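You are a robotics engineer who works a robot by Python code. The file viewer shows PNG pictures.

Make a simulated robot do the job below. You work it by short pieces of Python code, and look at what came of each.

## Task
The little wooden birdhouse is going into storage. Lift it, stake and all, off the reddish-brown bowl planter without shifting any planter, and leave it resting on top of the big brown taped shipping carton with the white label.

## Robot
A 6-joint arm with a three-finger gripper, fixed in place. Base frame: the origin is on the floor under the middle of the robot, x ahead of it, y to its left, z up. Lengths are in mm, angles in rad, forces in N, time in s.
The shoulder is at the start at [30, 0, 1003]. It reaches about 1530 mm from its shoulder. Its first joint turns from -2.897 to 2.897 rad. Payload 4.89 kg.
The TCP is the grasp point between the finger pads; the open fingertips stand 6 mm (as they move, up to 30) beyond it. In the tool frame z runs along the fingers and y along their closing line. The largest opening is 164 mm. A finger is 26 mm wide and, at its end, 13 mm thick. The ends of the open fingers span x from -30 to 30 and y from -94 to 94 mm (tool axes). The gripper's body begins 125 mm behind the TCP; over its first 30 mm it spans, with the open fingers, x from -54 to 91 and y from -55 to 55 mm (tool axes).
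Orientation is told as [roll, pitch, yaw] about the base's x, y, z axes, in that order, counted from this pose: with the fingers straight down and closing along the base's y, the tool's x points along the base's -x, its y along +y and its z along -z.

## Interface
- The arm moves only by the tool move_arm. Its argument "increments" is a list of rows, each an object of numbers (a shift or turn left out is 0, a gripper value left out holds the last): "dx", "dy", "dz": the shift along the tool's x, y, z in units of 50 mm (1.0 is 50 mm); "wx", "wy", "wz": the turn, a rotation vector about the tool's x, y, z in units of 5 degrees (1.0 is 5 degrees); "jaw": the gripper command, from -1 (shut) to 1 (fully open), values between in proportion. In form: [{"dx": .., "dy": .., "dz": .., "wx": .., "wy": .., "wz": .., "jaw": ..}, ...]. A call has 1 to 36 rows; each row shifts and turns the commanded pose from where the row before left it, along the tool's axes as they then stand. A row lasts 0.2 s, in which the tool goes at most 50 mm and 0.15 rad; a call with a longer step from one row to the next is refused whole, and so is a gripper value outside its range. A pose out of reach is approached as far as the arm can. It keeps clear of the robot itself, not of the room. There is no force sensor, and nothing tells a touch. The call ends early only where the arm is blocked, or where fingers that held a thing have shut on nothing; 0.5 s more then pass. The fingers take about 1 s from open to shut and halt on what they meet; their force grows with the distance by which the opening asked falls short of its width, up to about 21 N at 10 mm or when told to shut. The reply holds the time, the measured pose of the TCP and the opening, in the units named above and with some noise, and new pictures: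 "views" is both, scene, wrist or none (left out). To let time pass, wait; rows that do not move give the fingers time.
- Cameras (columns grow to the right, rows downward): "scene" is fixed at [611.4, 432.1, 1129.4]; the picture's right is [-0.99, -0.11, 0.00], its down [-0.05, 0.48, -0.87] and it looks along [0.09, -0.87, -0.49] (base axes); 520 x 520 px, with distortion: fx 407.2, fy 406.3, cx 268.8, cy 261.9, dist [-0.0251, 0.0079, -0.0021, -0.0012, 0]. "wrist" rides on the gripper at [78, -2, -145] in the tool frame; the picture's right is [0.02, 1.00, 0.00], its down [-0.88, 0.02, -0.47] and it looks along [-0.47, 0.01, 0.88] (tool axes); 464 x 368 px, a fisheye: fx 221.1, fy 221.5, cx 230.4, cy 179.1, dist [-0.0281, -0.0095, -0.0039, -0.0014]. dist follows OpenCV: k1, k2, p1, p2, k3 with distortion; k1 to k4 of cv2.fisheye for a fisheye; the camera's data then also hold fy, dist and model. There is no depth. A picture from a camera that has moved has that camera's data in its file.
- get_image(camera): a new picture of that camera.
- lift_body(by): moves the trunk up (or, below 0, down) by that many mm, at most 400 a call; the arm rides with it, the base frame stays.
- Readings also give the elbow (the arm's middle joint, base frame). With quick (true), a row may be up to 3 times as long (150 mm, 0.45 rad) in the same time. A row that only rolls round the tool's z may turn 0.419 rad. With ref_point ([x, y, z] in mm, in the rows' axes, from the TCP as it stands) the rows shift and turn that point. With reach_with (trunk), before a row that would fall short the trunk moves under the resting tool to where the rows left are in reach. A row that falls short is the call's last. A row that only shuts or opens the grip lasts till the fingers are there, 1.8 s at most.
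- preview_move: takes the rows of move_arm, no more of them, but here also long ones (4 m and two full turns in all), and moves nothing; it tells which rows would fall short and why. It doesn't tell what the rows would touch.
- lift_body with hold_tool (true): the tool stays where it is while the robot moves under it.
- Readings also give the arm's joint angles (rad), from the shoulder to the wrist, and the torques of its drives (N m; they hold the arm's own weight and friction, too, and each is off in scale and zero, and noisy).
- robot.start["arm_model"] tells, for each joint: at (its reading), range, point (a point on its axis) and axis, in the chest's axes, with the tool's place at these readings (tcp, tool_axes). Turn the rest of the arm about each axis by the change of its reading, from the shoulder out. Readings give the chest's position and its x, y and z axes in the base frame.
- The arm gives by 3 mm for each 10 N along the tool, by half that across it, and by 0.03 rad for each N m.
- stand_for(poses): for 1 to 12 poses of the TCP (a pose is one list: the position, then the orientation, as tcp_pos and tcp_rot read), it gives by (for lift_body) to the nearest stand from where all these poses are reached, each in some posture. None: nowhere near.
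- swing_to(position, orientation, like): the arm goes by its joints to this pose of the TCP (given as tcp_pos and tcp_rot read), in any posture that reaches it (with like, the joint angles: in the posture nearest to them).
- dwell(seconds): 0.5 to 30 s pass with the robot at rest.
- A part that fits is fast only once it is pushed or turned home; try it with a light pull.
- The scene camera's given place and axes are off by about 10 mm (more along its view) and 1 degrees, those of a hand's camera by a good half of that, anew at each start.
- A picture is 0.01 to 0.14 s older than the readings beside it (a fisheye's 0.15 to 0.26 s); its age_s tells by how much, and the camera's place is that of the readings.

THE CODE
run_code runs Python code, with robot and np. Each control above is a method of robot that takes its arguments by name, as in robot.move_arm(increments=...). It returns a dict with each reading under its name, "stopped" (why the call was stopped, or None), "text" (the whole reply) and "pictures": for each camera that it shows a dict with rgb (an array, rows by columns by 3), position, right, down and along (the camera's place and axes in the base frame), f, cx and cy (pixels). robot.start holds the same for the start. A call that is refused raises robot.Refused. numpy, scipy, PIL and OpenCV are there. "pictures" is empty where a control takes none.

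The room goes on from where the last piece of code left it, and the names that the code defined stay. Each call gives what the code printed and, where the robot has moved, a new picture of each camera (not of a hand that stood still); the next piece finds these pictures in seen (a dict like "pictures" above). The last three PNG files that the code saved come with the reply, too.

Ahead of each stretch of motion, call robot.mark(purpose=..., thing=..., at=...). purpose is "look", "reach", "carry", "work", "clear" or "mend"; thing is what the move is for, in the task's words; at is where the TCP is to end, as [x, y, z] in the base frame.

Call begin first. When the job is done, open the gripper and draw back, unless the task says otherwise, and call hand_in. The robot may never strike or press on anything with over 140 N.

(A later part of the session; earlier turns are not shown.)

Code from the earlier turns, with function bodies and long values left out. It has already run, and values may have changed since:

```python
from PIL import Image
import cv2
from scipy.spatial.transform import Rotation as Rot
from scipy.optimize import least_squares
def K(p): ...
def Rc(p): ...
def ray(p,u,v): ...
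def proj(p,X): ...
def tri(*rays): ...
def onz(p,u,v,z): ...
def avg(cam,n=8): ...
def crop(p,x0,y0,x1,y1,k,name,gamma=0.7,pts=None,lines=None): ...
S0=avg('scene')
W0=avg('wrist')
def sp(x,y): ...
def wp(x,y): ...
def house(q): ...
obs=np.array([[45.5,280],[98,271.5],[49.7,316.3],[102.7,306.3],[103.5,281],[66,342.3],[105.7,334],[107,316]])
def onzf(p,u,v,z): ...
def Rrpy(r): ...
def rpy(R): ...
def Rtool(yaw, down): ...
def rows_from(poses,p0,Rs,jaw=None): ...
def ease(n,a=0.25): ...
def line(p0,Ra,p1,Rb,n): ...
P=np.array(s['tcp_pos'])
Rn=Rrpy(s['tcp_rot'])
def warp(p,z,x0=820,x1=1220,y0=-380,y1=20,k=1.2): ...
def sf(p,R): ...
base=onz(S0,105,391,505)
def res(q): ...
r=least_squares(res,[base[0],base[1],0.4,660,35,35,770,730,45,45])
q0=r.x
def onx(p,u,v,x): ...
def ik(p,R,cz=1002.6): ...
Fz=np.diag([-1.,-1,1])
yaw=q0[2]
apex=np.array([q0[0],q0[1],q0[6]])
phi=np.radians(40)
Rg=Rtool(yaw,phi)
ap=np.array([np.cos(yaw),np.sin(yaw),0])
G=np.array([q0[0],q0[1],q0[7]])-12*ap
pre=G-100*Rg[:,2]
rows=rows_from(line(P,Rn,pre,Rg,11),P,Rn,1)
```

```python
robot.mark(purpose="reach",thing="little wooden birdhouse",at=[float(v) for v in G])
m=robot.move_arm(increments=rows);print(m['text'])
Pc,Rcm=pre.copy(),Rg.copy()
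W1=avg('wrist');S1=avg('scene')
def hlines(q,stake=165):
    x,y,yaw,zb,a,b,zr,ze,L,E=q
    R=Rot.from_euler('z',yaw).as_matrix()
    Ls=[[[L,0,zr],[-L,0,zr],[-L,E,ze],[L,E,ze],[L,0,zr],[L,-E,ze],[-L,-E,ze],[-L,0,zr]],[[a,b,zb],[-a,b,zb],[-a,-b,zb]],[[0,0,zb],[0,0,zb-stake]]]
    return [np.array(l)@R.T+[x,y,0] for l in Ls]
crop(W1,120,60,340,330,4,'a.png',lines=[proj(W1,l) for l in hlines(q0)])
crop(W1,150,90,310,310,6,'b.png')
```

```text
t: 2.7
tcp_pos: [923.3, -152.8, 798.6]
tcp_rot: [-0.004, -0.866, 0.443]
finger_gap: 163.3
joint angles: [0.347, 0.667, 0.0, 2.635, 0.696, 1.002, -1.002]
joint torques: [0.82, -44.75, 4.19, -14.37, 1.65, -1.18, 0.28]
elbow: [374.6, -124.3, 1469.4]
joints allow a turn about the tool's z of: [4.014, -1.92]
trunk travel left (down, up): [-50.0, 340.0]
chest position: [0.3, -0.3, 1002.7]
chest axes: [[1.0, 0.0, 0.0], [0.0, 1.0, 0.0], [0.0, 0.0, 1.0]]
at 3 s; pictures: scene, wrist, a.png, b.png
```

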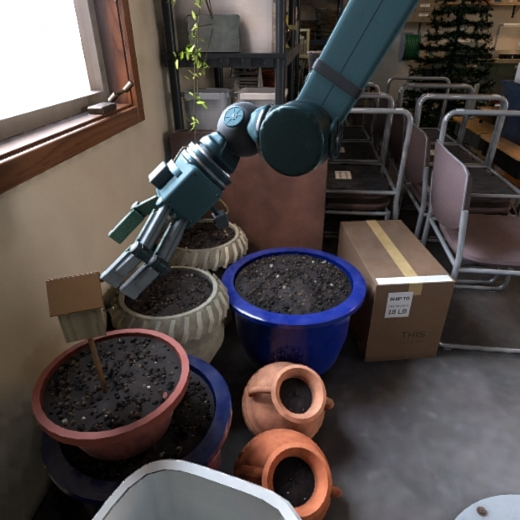

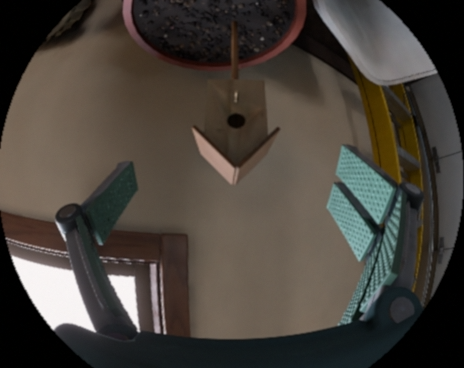

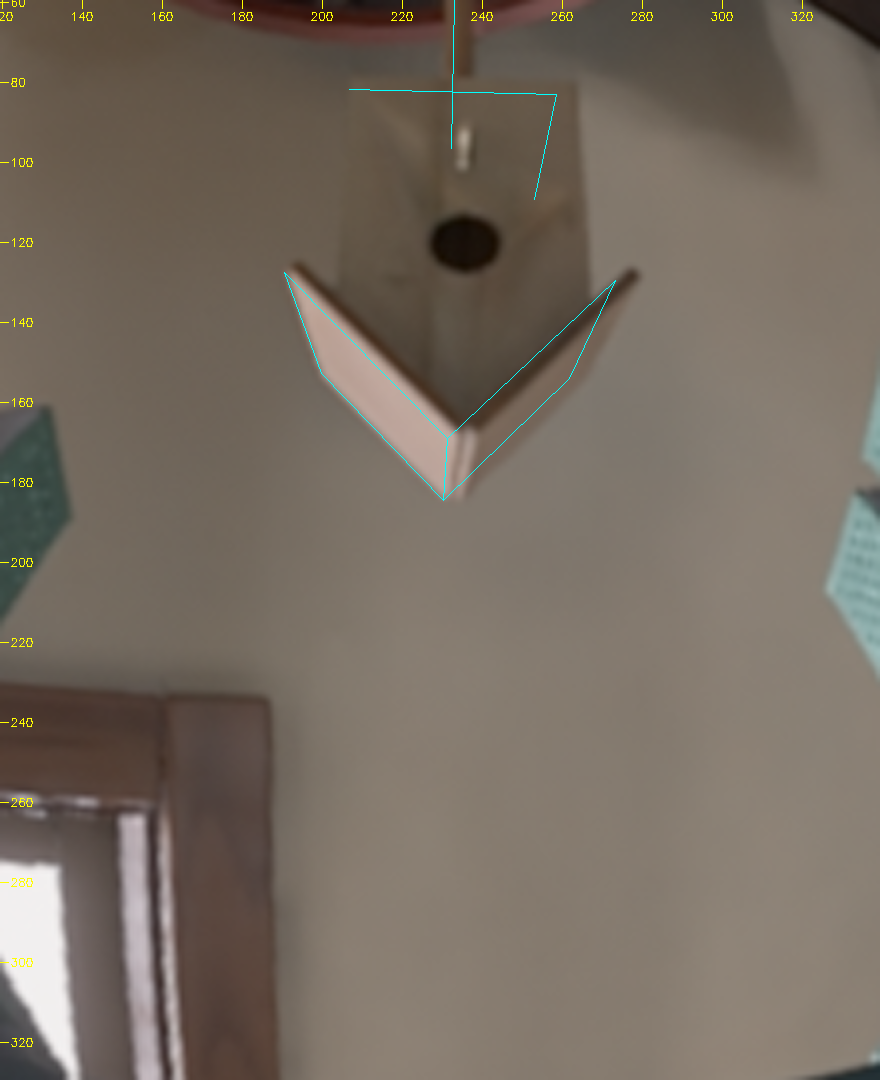

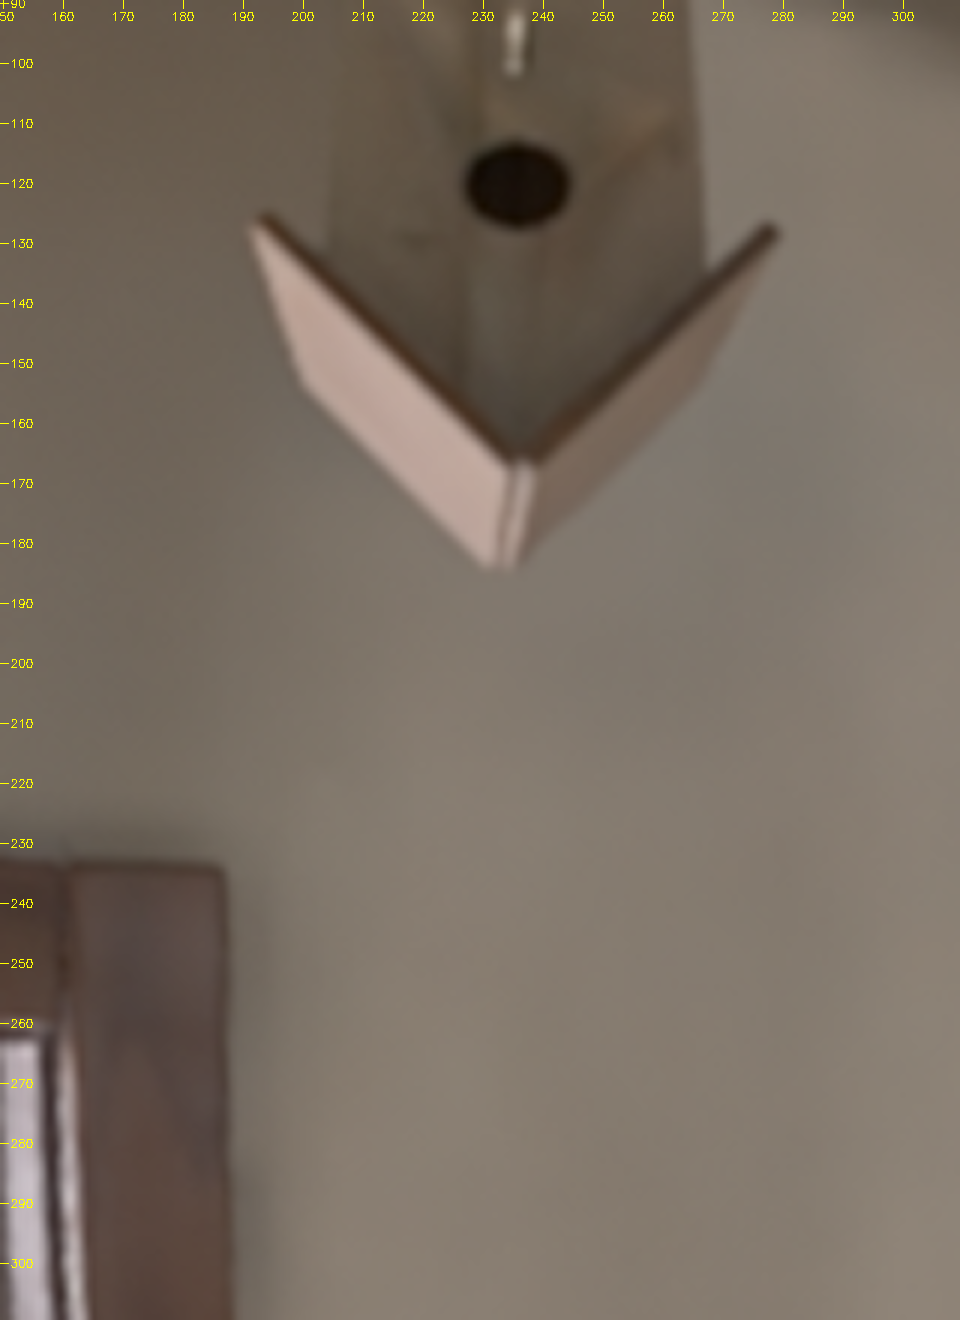

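```python
def hp(q):
    x,y,yaw,zb,a,b,zr,ze,L,E=q[:10]
    Ss=np.array([[L,2,zr],[-L,2,zr],[L,E,ze],[-L,E,ze],[-L,-E,ze],[a,b,zb],[-a,b,zb],[0,0,q[12]]])
    Ws=np.array([[-L,-E,ze],[-L,E,ze],[L,-E,ze],[L,E,ze],[-L,0,zr],[L,0,zr],[-a,b,zb],[-a,-b,zb],[0,0,q[12]]])
    R=Rot.from_euler('xyz',[q[10],q[11],yaw]).as_matrix();c=np.array([0,0,ze])
    return (Ss-c)@R.T+c+[x,y,0],(Ws-c)@R.T+c+[x,y,0]
oS=np.vstack([obs[:7],[105,391]])
oW=np.array([[190.7,127.5],[280,128.7],[199.8,153.3],[266.5,153.5],[236,167.7],[232.8,184.3],[263.8,80.3],[206.5,79.3],[234,22]])
def res(q):
    a,b=hp(q);return np.r_[(proj(S0,a+q[13:16])-oS).ravel(),(proj(W1,b)-oW).ravel(),q[13:16]/15]
r=least_squares(res,np.r_[q0,0,0,505,0,0,0]);q1=r.x;print(np.round(q1,3).tolist(),r.fun.round(1))
Pm=np.array(m['tcp_pos']);Rm=Rrpy(m['tcp_rot'])
tips=np.array([[13,-81.7,6],[-13,-81.7,6],[30,81.7,6],[-30,81.7,6],[4,81.7,6],[-4,81.7,6]])@Rm.T+Pm
crop(W1,50,0,430,300,3,'a.png',pts=np.vstack([proj(W1,tips),proj(W1,hp(q1)[1])]))
for u,yy in [((100.5,243),-81.7),((360,261),81.7),((326,207),81.7),((342,145),81.7),((137.5,189),-81.7)]:
    o,d=ray(W1,*u);o=Rm.T@(o-Pm);d=Rm.T@d;print((o+d*(yy-o[1])/d[1]).round(1))
```

```text
[993.864, -114.942, 0.438, 668.724, 32.915, 33.398, 778.372, 735.754, 40.755, 45.137, -0.011, 0.0, 505.06, 7.331, 1.695, 0.195] [ 0.3  0.2  0.1  0.7 -0.1 -0.3  0.2  0.4 -0.2 -1.6 -0.3  0.   0.2  0.6
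 -0.2 -0.2  0.1 -0.5 -0.2 -0.1  0.1 -0.4 -0.1  0.3 -0.3  0.5  0.4  0.
 -0.2  0.3  0.1  0.1  0.1 -0.3  0.5  0.1  0. ]
[-12.7 -81.7 -61.4]
[-18.1  81.7 -69.1]
[-22.6  81.7  -2.3]
[33.6 81.7 -3.3]
[-16.2 -81.7  11.2]
at 3 s; pictures: a.png
```

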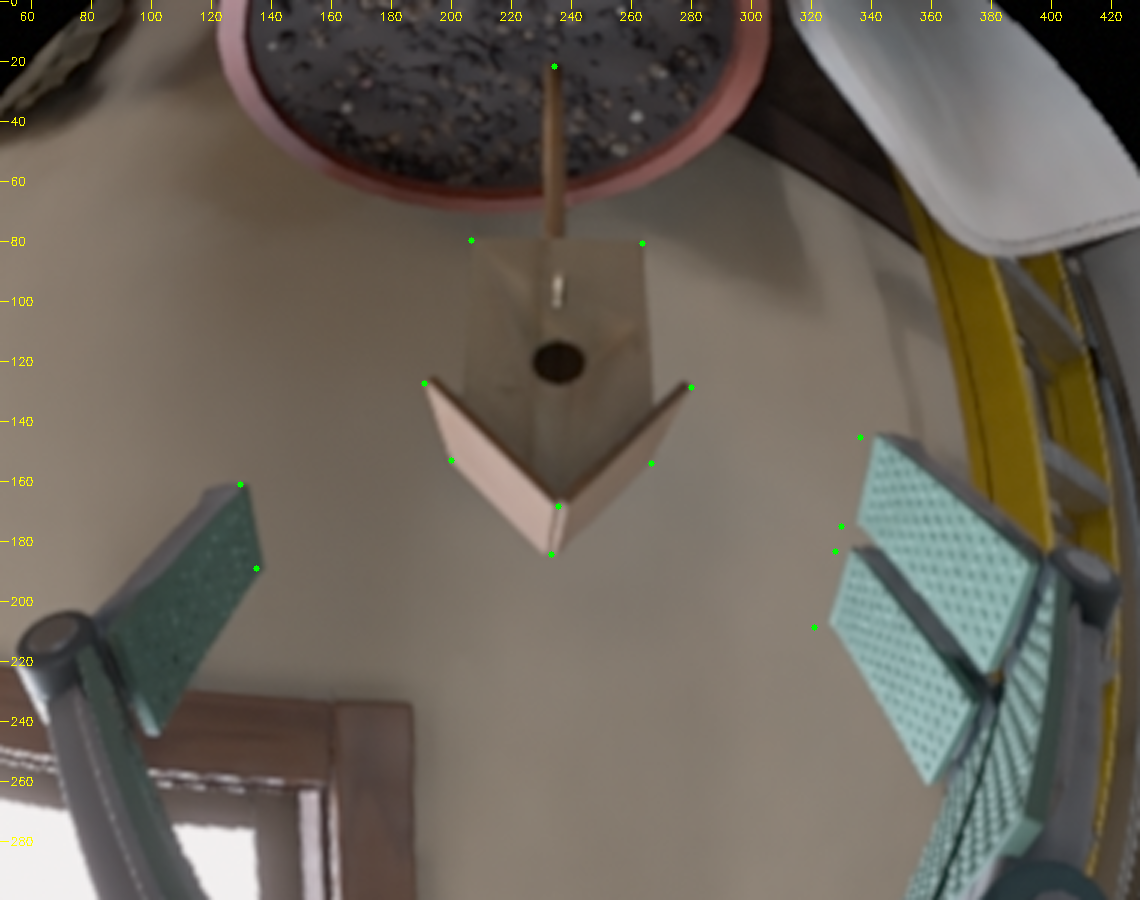

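```python
C=np.array([q1[0],q1[1],q1[7]])-4*Rg[:,1]
G=C-12*ap
def go(poses,jaw=None,**kw):
    global Pc,Rcm,m
    m=robot.move_arm(increments=rows_from(poses,Pc,Rcm,jaw),**kw);print(m['text'],m['stopped'])
    Pc,Rcm=np.array(poses[-1][0]),poses[-1][1]
robot.mark(purpose="reach",thing="little wooden birdhouse",at=[float(v) for v in G])
print(G)
go(line(Pc,Rcm,G,Rg,6),jaw=0.36)
W2=avg('wrist');S2=avg('scene')
crop(W2,60,0,410,330,3,'a.png',pts=proj(W2,hp(q1)[1]))
crop(S2,20,200,220,420,5,'b.png')
```

```text
[ 984.72526821 -123.68761657  735.75408173]
t: 4.5
tcp_pos: [983.4, -124.0, 737.3]
tcp_rot: [0.002, -0.875, 0.439]
finger_gap: 111.5
joint angles: [0.286, 0.808, 0.0, 2.663, 0.674, 0.962, -0.946]
joint torques: [0.62, -48.69, 3.2, -13.56, 1.5, -1.66, 0.2]
elbow: [441.8, -120.6, 1413.0]
joints allow a turn about the tool's z of: [3.84, -1.92]
trunk travel left (down, up): [-50.0, 340.0]
chest position: [0.3, -0.3, 1002.7]
chest axes: [[1.0, 0.0, 0.0], [0.0, 1.0, 0.0], [0.0, 0.0, 1.0]] None
at 4 s; pictures: scene, wrist, a.png, b.png
```

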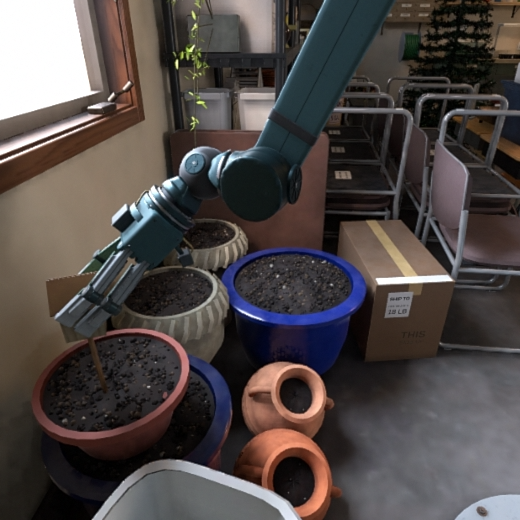

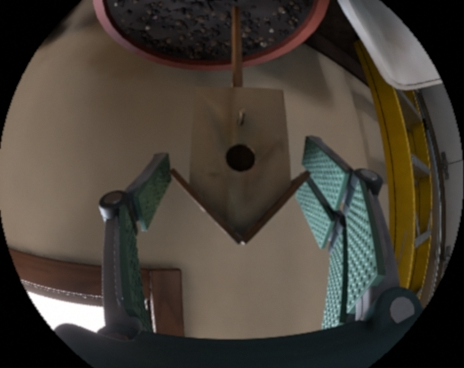

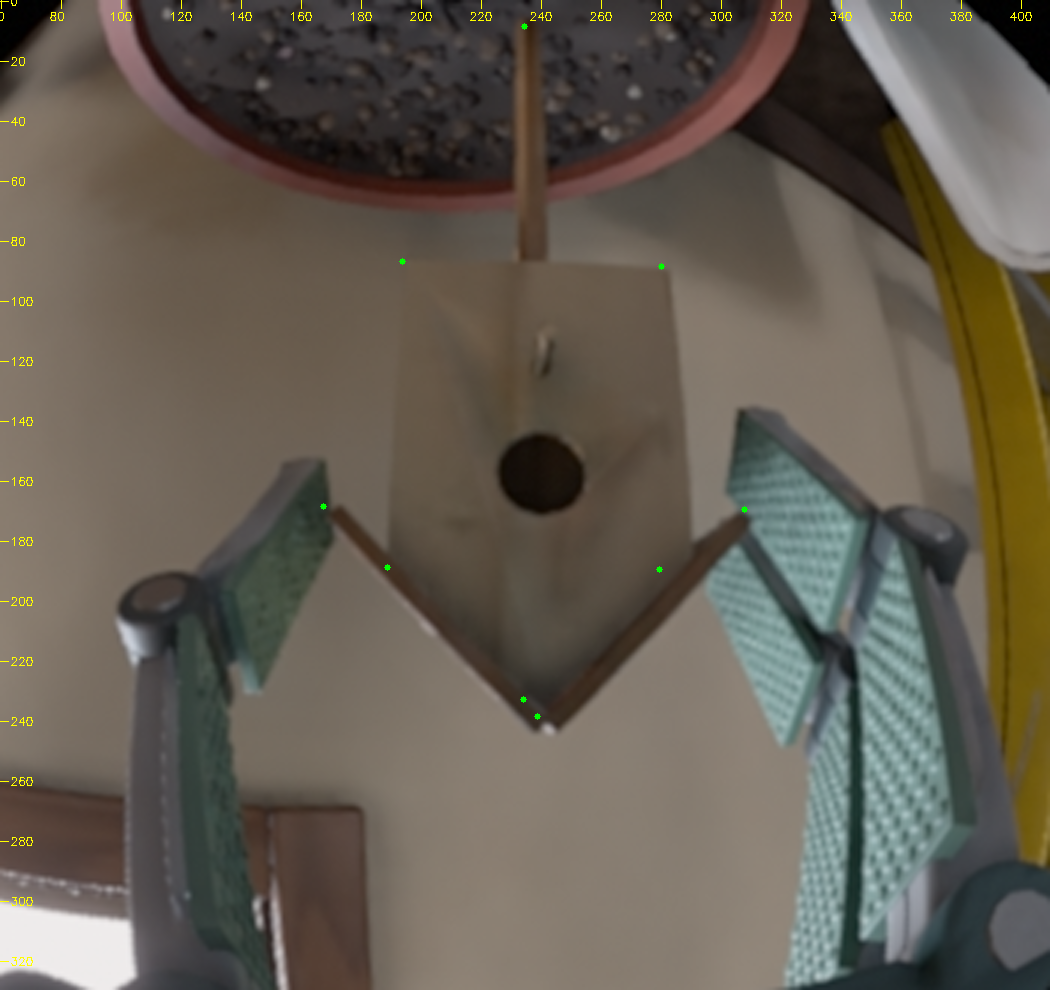

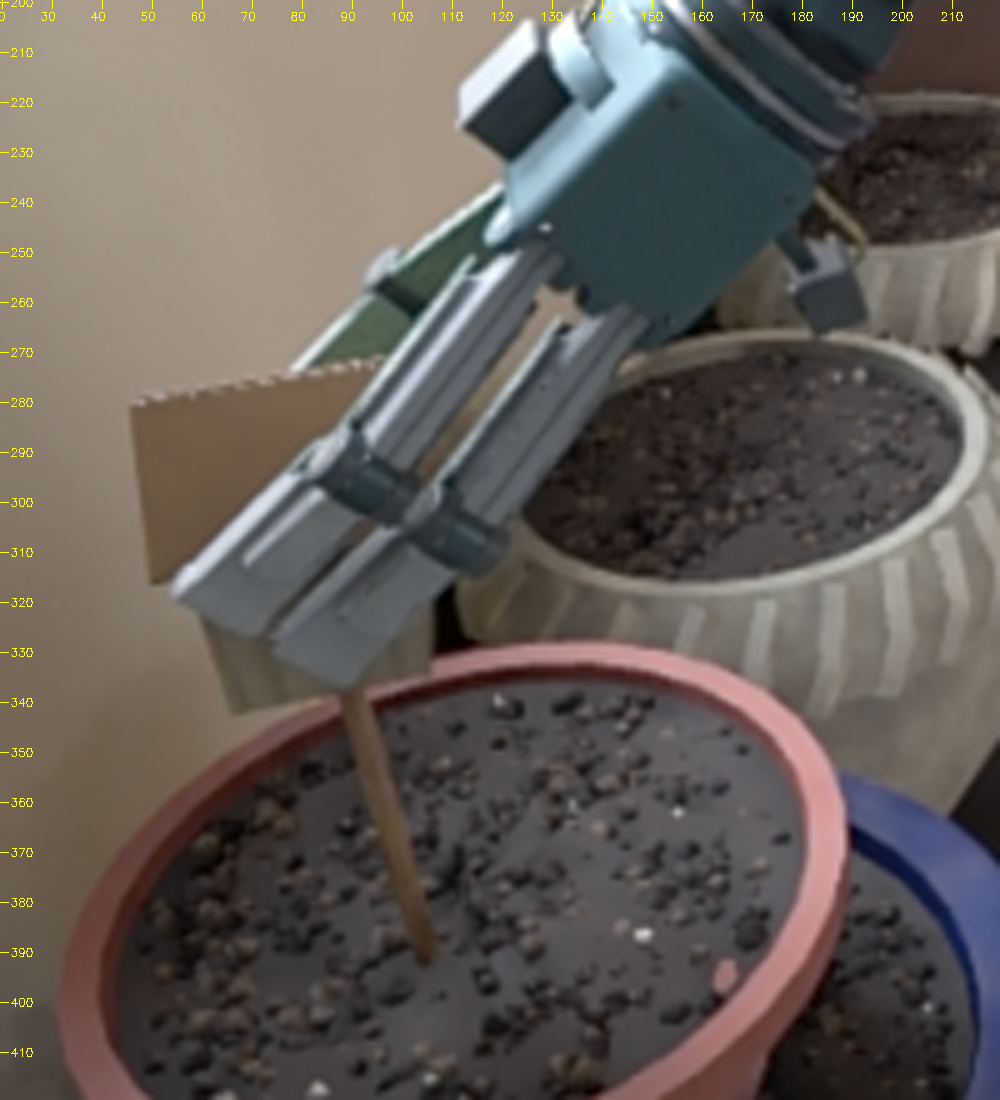

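```python
m=robot.move_arm(increments=[{'jaw':-1}]);print(m['text'],m['stopped'])
W3=avg('wrist');S3=avg('scene')
if 80<m['finger_gap']<96:
    robot.mark(purpose="carry",thing="little wooden birdhouse",at=[float(v) for v in G+[0,0,40]])
    go(line(Pc,Rcm,G+[0,0,40],Rg,6),jaw=-1)
W4=avg('wrist');S4=avg('scene')
crop(W3,60,0,410,330,3,'a.png')
crop(W4,60,0,410,330,3,'c.png')
crop(S4,20,200,220,420,5,'b.png')
```

```text
t: 5.8
tcp_pos: [983.3, -124.0, 737.5]
tcp_rot: [0.003, -0.875, 0.439]
finger_gap: 87.9
joint angles: [0.288, 0.808, 0.0, 2.662, 0.674, 0.962, -0.948]
joint torques: [0.21, -49.0, 4.86, -13.01, 1.68, -1.65, 0.21]
elbow: [440.8, -119.0, 1412.1]
joints allow a turn about the tool's z of: [3.84, -1.92]
trunk travel left (down, up): [-50.0, 340.0]
chest position: [0.3, -0.3, 1002.6]
chest axes: [[1.0, 0.0, 0.0], [0.0, 1.0, 0.0], [0.0, 0.0, 1.0]] None
t: 7.4
tcp_pos: [985.9, -123.3, 777.2]
tcp_rot: [0.003, -0.875, 0.439]
finger_gap: 87.9
joint angles: [0.286, 0.747, 0.0, 2.608, 0.674, 0.962, -0.946]
joint torques: [0.56, -48.01, 3.24, -15.43, 1.75, -1.85, 0.12]
elbow: [414.0, -113.0, 1435.3]
joints allow a turn about the tool's z of: [3.84, -1.92]
trunk travel left (down, up): [-50.0, 340.0]
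chest position: [0.3, -0.3, 1002.6]
chest axes: [[1.0, 0.0, 0.0], [0.0, 1.0, 0.0], [0.0, 0.0, 1.0]] None
at 7 s; pictures: scene, wrist, a.png, c.png, b.png
```

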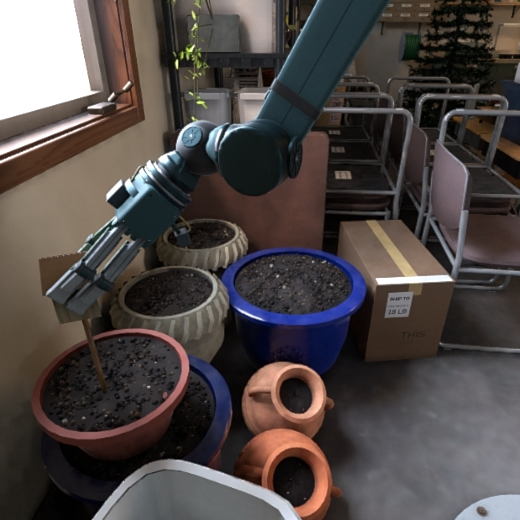

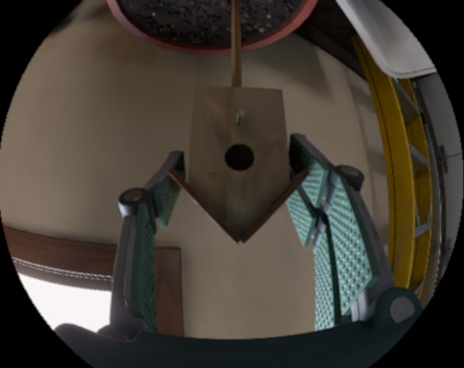

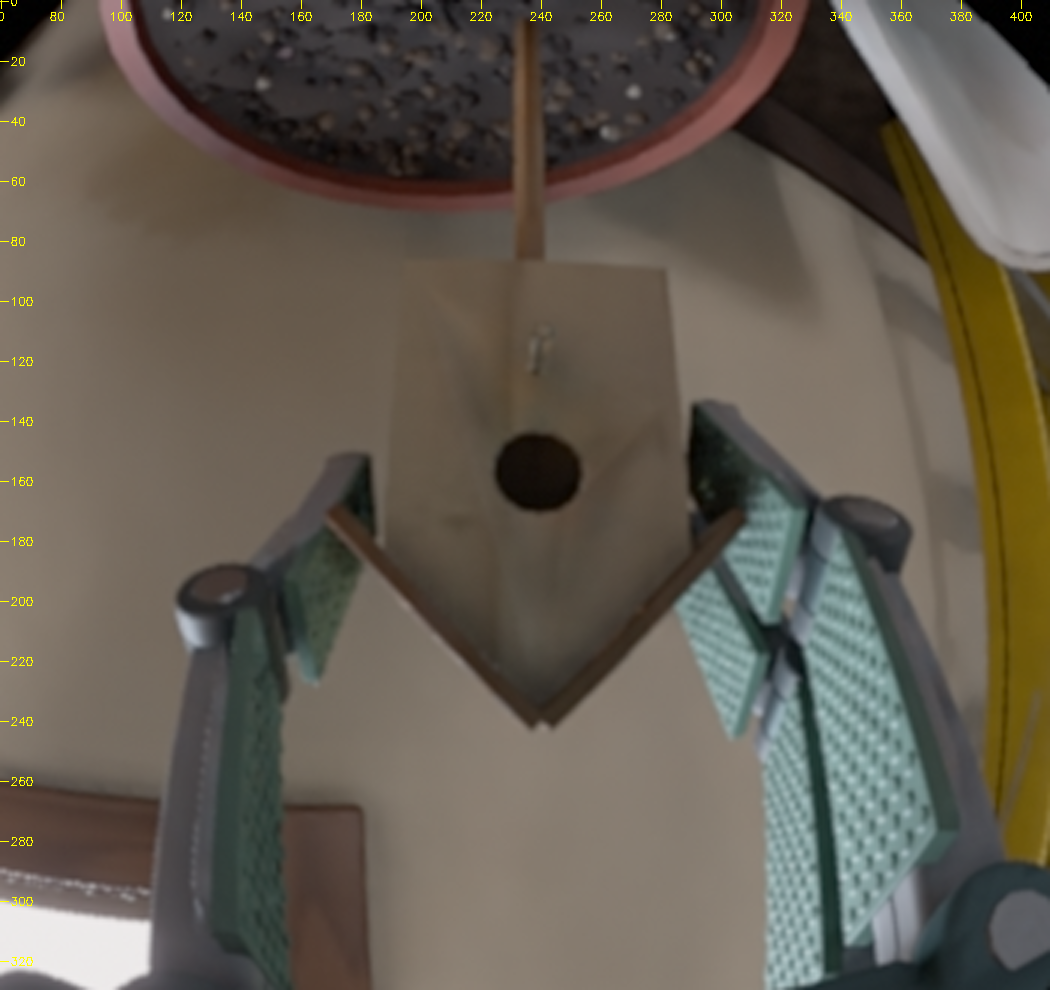

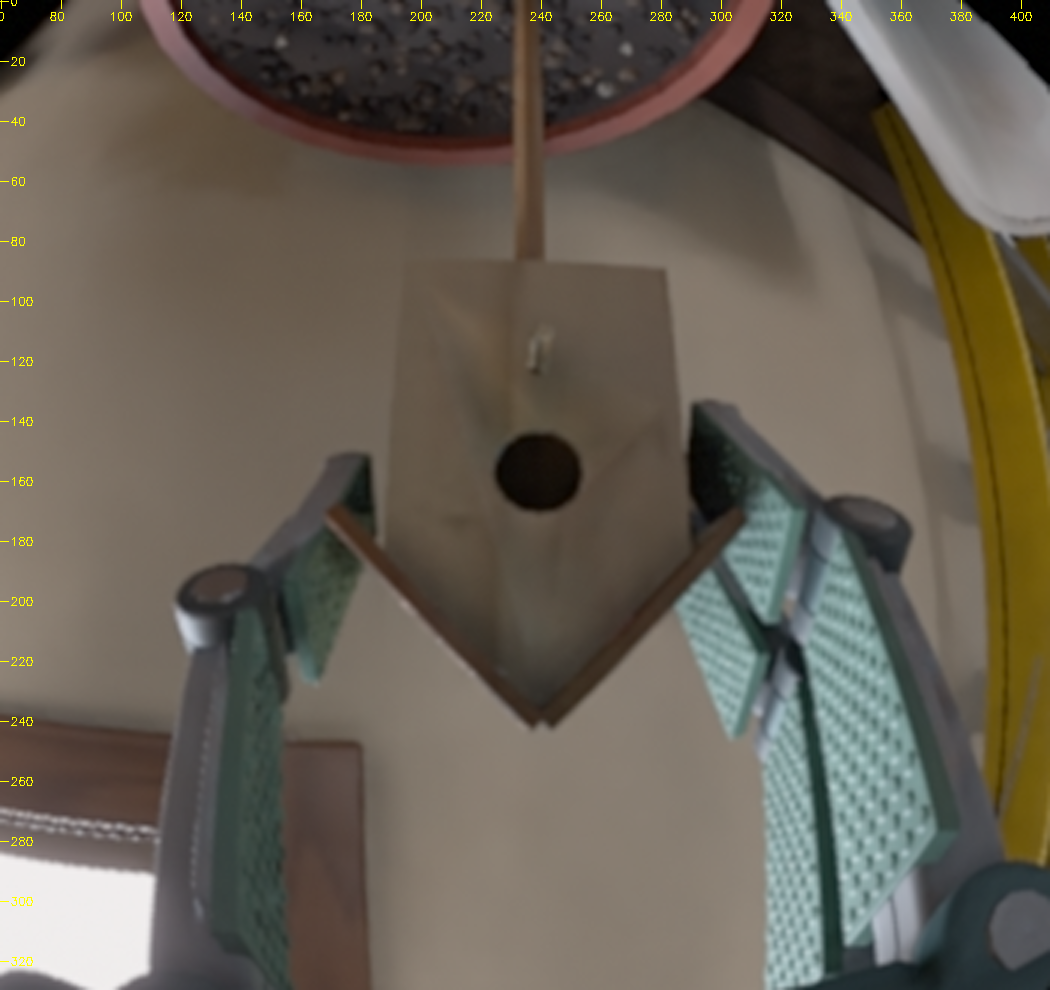

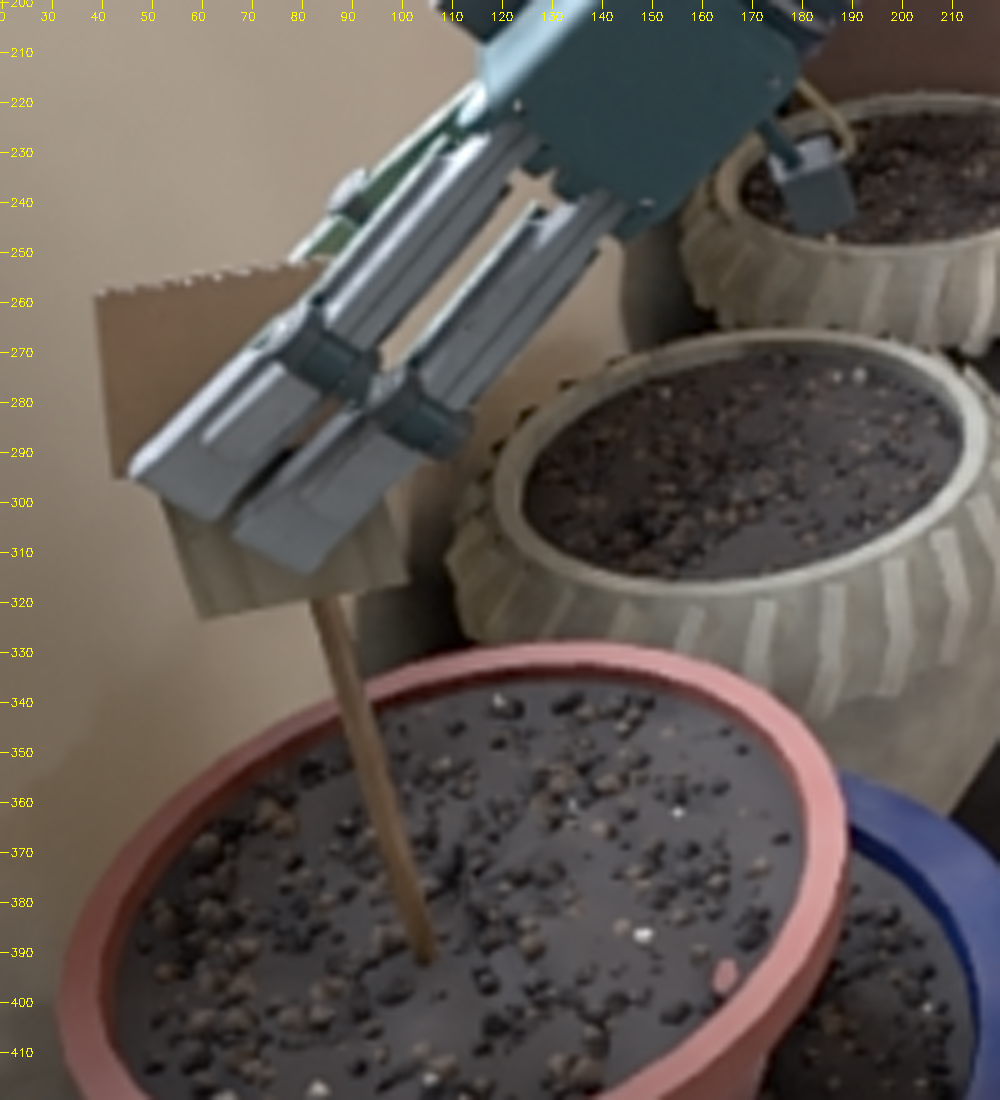

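```python
robot.mark(purpose="carry",thing="little wooden birdhouse",at=[float(v) for v in G+[0,0,160]])
go(line(Pc,Rcm,G+[0,0,160],Rg,9),jaw=-1)
W5=avg('wrist');S5=avg('scene')
ax=np.array([q1[0],q1[1],0])+q1[13:16]
zs=np.arange(500,680,20)
print(np.c_[zs,proj(S5,[ax+[0,0,z] for z in zs]).round(1)])
crop(S5,0,160,200,420,5,'b.png')
```

```text
t: 9.6
tcp_pos: [984.3, -123.3, 895.3]
tcp_rot: [0.003, -0.875, 0.439]
finger_gap: 87.9
joint angles: [0.286, 0.574, 0.0, 2.428, 0.674, 0.962, -0.946]
joint torques: [1.6, -44.7, 4.37, -18.07, 1.71, -1.85, 0.09]
elbow: [337.5, -91.6, 1500.2]
joints allow a turn about the tool's z of: [3.84, -1.92]
trunk travel left (down, up): [-50.0, 340.0]
chest position: [0.3, -0.3, 1002.6]
chest axes: [[1.0, 0.0, 0.0], [0.0, 1.0, 0.0], [0.0, 0.0, 1.0]] None
[[500.  105.3 393.5]
 [520.  103.3 386.3]
 [540.  101.3 379. ]
 [560.   99.2 371.5]
 [580.   97.  363.8]
 [600.   94.8 356. ]
 [620.   92.5 347.9]
 [640.   90.2 339.5]
 [660.   87.8 331. ]]
at 10 s; pictures: scene, wrist, b.png
```

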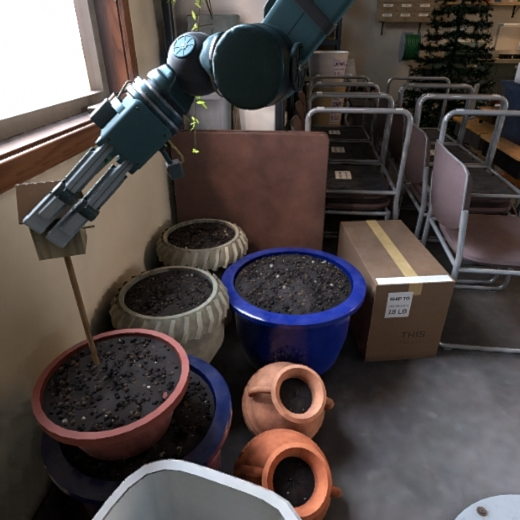

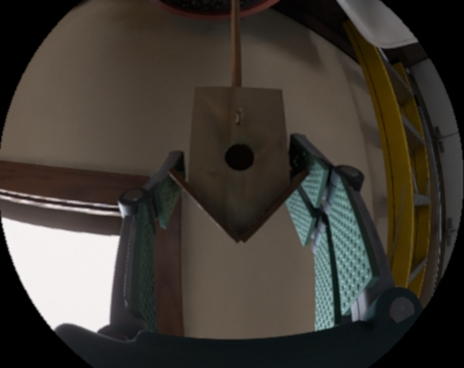

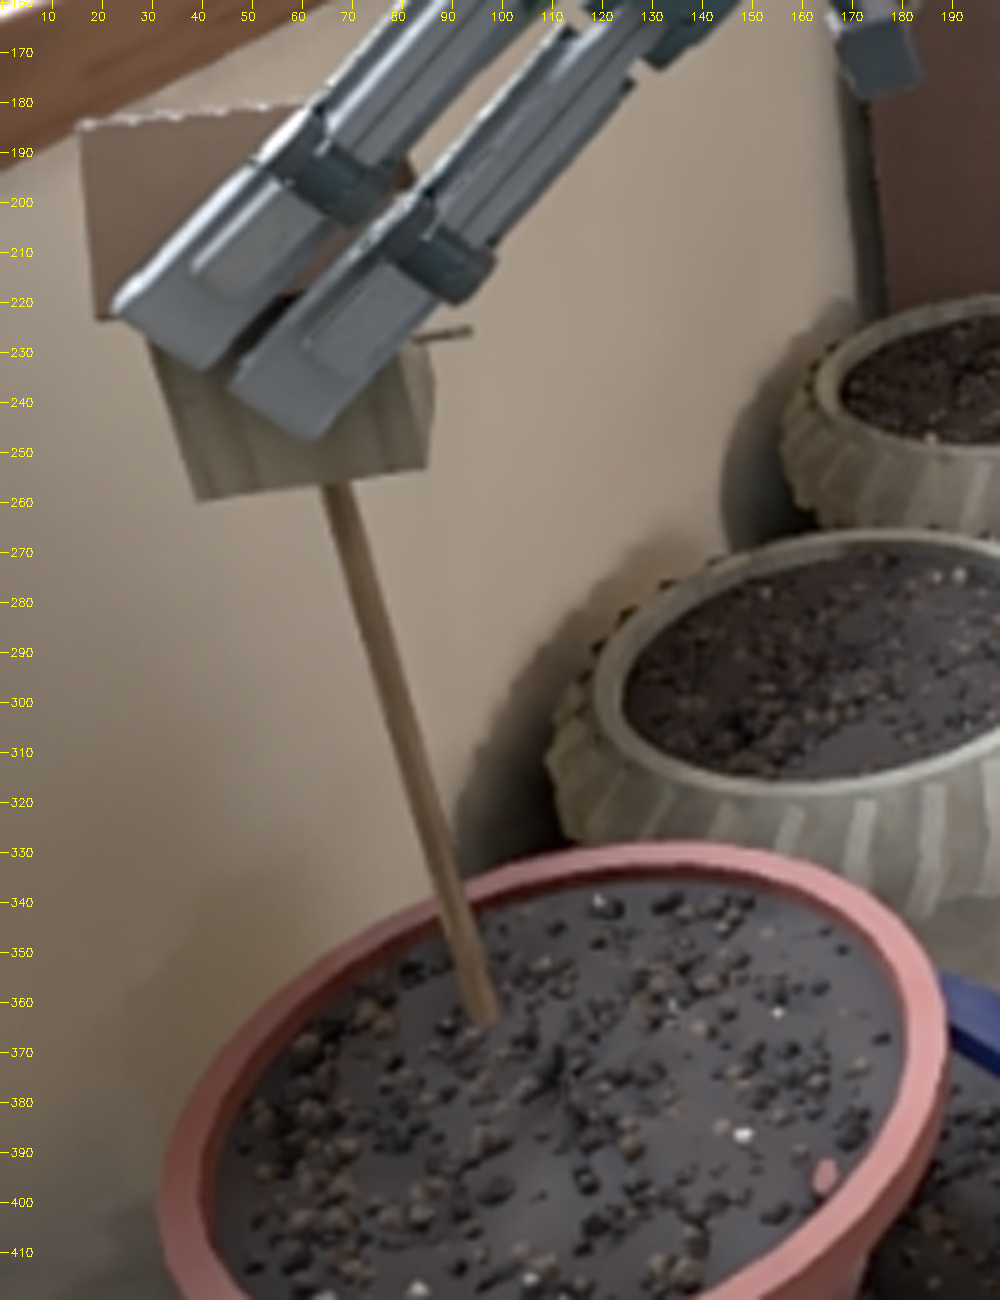

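```python
# house frame: origin on the axis at eave height, x to its back, z up
Rh0=Rot.from_euler('z',q1[2]).as_matrix()
Pg=np.array([983.3,-124.0,737.5]);Rgm=Rrpy([0.003,-0.875,0.439])
Rth=Rgm.T@Rh0; pth=Rgm.T@(C+[0,0,1]-Pg);print(pth)
def hw(p,R,pts): return (np.atleast_2d(pts)@Rth.T+pth)@R.T+p
def place_pose(xy,ztop,az,tilt):
    sd=np.array([np.cos(az)*np.cos(tilt),np.sin(az)*np.cos(tilt),-np.sin(tilt)]);z=-sd
    x=np.array([0,0,-1.]);x=x-z*(x@z);x/=np.linalg.norm(x);Rh=np.c_[x,np.cross(z,x),z]
    o=np.array([*xy,ztop])-Rh@[41,0,-3];R=Rh@Rth.T
    return o-R@pth,R
Pp,Rp=place_pose([245,-995],358,np.radians(-86),np.radians(6))
Ph=Pp+[0,0,70];print(Pp,rpy(Rp),ik(Pp,Rp),ik(Ph,Rp))
def cyl(p,R):
    w=np.array(p)-297*R[:,2]-[30,0,0];az=np.arctan2(w[1],w[0])
    return np.r_[az,np.hypot(w[0],w[1]),w[2],Rot.from_matrix(Rot.from_euler('z',-az).as_matrix()@R@Rtool(0,0).T).as_euler('XYX')]
def uncyl(c):
    R=Rot.from_euler('z',c[0]).as_matrix()@Rot.from_euler('XYX',c[3:]).as_matrix()@Rtool(0,0)
    return np.array([30+c[1]*np.cos(c[0]),c[1]*np.sin(c[0]),c[2]])+297*R[:,2],R
ca,cb=cyl(Pc,Rcm),cyl(Ph,Rp)
path=[]
for t in ease(34,.15):
    c=ca+(cb-ca)*t;c[2]=ca[2]+(cb[2]-ca[2])*t**2.2;c[1]-=90*np.sin(np.pi*t);path.append(uncyl(c))
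for p,R in path[::3]: print(p.round(),'tip',hw(p,R,[0,0,-311])[0].round(),ik(p,R))
rows=rows_from(path,Pc,Rcm,-1)
print(max(np.linalg.norm([r_['dx'],r_['dy'],r_['dz']]) for r_ in rows),max(np.linalg.norm([r_['wx'],r_['wy'],r_['wz']]) for r_ in rows))
print(robot.preview_move(increments=rows)['text'])
def ony(p,u,v,y):
    o,d=ray(p,u,v); return (o+d*(y-o[1])/d[1]).round(1)
print('board',onx(S0,170,132,1200),[ony(S0,328,133,y) for y in(-1100,-1300)])
print('chair',onz(S0,440,345,0),[ony(S0,*u,-950) for u in[(455,275),(465,210),(468,170)]],ony(S0,437,140,-1380))
```

```text
[-8.03148149 -0.32378809 10.77983156]
[ 244.86023195 -996.97793838  412.51656939] [0.00425328 0.59107615 1.64141727] [ 1.33  1.28  2.79 -0.12  0.99 -2.93] [ 1.33  1.17  2.75 -0.12  0.99 -2.93]
[ 983. -127.  895.] tip [ 996. -125.  584.] [ 0.29  0.57  2.43  0.67  0.96 -0.95]
[ 963. -181.  889.] tip [ 980. -212.  579.] [ 0.34  0.56  2.44  0.63  0.96 -1.05]
[ 914. -283.  872.] tip [ 936. -377.  576.] [ 0.45  0.55  2.47  0.55  0.97 -1.25]
[ 856. -383.  850.] tip [ 876. -537.  579.] [ 0.56  0.55  2.5   0.47  0.97 -1.46]
[ 791. -478.  821.] tip [ 805. -683.  586.] [ 0.66  0.57  2.55  0.39  0.97 -1.67]
[ 721. -571.  786.] tip [ 728. -814.  591.] [ 0.77  0.61  2.59  0.3   0.98 -1.87]
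[ 646. -661.  743.] tip [ 648. -933.  590.] [ 0.88  0.68  2.64  0.22  0.98 -2.08]
[ 564. -750.  693.] tip [  565. -1040.   579.] [ 0.99  0.77  2.68  0.14  0.98 -2.28]
[ 474. -835.  635.] tip [  478. -1137.   554.] [ 1.1   0.88  2.72  0.06  0.98 -2.49]
[ 374. -916.  569.] tip [  385. -1222.   511.] [ 1.21  1.01  2.74 -0.02  0.99 -2.7 ]
[ 279. -978.  506.] tip [  298. -1286.   458.] [ 1.3   1.13  2.75 -0.09  0.99 -2.87]
[ 245. -997.  483.] tip [  267. -1305.   437.] [ 1.33  1.17  2.75 -0.12  0.99 -2.93]
0.9965503841047779 0.8488110668209436
every row is in reach
board [ 1200.  -1240.3   784. ] [array([  559.1, -1100. ,   822.2]), array([  552.2, -1300. ,   782.1])]
chair [  37.  -948.6    0. ] [array([  50.2, -950. ,  341.2]), array([  73. , -950. ,  603.5]), array([  95. , -950. ,  744.5])] [   89.9 -1380.    748.6]
at 10 s; pictures: scene, wrist
```

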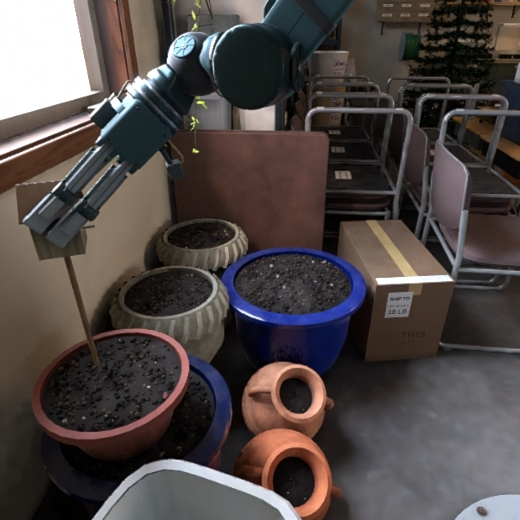

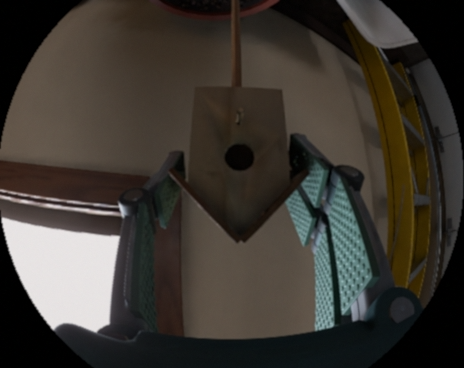

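```python
print('edge',onx(W0,29,67.5,555),onx(W0,29,67.5,540))
print('wall side',[onx(W0,*u,1200) for u in[(12,250),(38,218)]],[onz(W0,*u,0) for u in[(12,250),(38,218)]])
path=[]
for t in ease(34,.15):
    c=ca+(cb-ca)*t;c[2]=ca[2]+(cb[2]-ca[2])*t**2.2;c[1]-=170*np.sin(np.pi*t);path.append(uncyl(c))
def mk(t):
    c=ca+(cb-ca)*t;c[2]=ca[2]+(cb[2]-ca[2])*t**2.2;c[1]-=170*np.sin(np.pi*t);return uncyl(c)
ts=np.linspace(0,1,400);pp=np.array([mk(t)[0] for t in ts]);al=np.r_[0,np.cumsum(np.linalg.norm(np.diff(pp,axis=0),axis=1))]
path=[mk(t) for t in np.interp(ease(34,.15)*al[-1],al,ts)]
for p,R in path[::3]: print(p.round(),'tip',hw(p,R,[0,0,-311])[0].round(),ik(p,R))
rows=rows_from(path,Pc,Rcm,-1)
print(max(np.linalg.norm([r_['dx'],r_['dy'],r_['dz']]) for r_ in rows),max(np.linalg.norm([r_['wx'],r_['wy'],r_['wz']]) for r_ in rows))
print(robot.preview_move(increments=rows)['text'])
crop(W0,0,30,120,290,4,'a.png',gamma=.5)
```

```text
edge [  555.  -1181.7   283.5] [  540.  -1259.1   224.6]
wall side [array([ 1200. , -1247.4,   619. ]), array([ 1200. , -1232.9,   385.6])] [array([ 2303.3, -3203.7,     0. ]), array([ 1571.6, -1880.8,     0. ])]
[ 983. -127.  895.] tip [ 995. -125.  584.] [ 0.29  0.57  2.43  0.67  0.96 -0.95]
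[ 948. -179.  888.] tip [ 966. -212.  578.] [ 0.35  0.55  2.45  0.63  0.96 -1.06]
[ 874. -275.  871.] tip [ 896. -375.  576.] [ 0.46  0.5   2.51  0.54  0.97 -1.27]
[ 792. -369.  845.] tip [ 811. -534.  581.] [ 0.58  0.49  2.57  0.45  0.97 -1.5 ]
[ 710. -461.  810.] tip [ 722. -679.  588.] [ 0.7   0.51  2.64  0.36  0.97 -1.73]
[ 634. -553.  767.] tip [ 638. -811.  591.] [ 0.82  0.57  2.71  0.27  0.98 -1.96]
[ 562. -646.  718.] tip [ 562. -929.  586.] [ 0.94  0.67  2.76  0.18  0.98 -2.18]
[ 491. -739.  666.] tip [  492. -1035.   569.] [ 1.04  0.78  2.79  0.1   0.98 -2.38]
[ 419. -828.  610.] tip [  424. -1132.   539.] [ 1.14  0.9   2.79  0.03  0.99 -2.57]
[ 341. -911.  552.] tip [  354. -1218.   498.] [ 1.23  1.02  2.78 -0.04  0.99 -2.75]
[ 270. -976.  501.] tip [  290. -1284.   454.] [ 1.3   1.13  2.76 -0.1   0.99 -2.89]
[ 245. -997.  483.] tip [  267. -1305.   437.] [ 1.33  1.17  2.75 -0.12  0.99 -2.93]
0.8505096834397037 0.930308986616757
every row is in reach
at 10 s; pictures: scene, wrist, a.png
```

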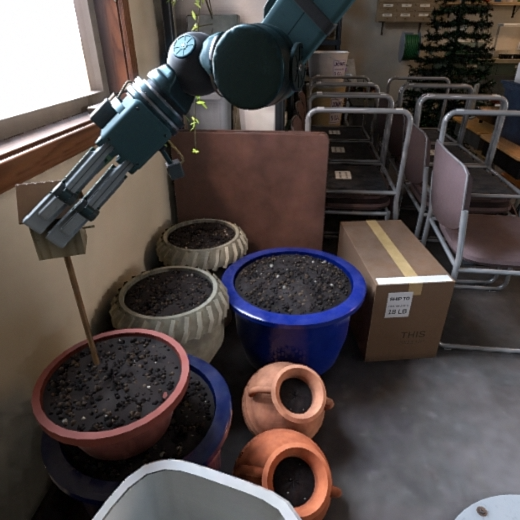

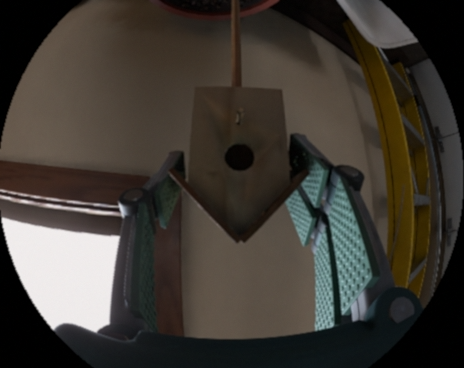

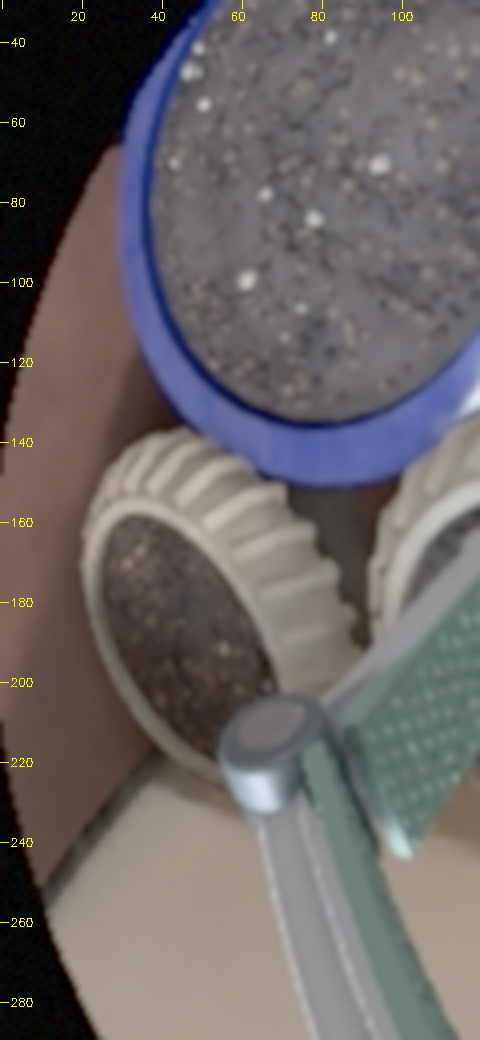

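```python
robot.mark(purpose="carry",thing="little wooden birdhouse",at=[float(v) for v in Pp])
go(path,jaw=-1)
W6=avg('wrist');S6=avg('scene');m6=m
P6=np.array(m['tcp_pos']);R6=Rrpy(m['tcp_rot'])
qh=np.array([0,0,0,-67,33,33.4,42.6,0,40.8,45.1])
crop(S6,310,150,480,320,6,'a.png',lines=[proj(S6,hw(P6,R6,l)) for l in hlines(qh,244)])
crop(S6,310,150,480,320,6,'c.png')
cs=[(376.5,285),(454.5,281),(400.5,219.3),(339.5,221)]
crop(W6,0,0,464,368,3,'b.png',pts=proj(W6,[onz(S0,*u,358) for u in cs]))
```

```text
t: 16.7
tcp_pos: [246.5, -998.9, 483.6]
tcp_rot: [0.007, 0.589, 1.64]
finger_gap: 87.9
joint angles: [1.328, 1.169, 0.0, 2.742, -0.122, 0.993, -2.93]
joint torques: [0.51, -56.57, 3.73, -11.01, -0.37, -2.26, -0.04]
elbow: [158.1, -531.4, 1235.9]
joints allow a turn about the tool's z of: [5.934, 0.0]
trunk travel left (down, up): [-50.0, 340.0]
chest position: [0.3, -0.3, 1002.7]
chest axes: [[1.0, 0.0, 0.0], [0.0, 1.0, 0.0], [0.0, 0.0, 1.0]] None
at 17 s; pictures: scene, wrist, a.png, c.png, b.png
```

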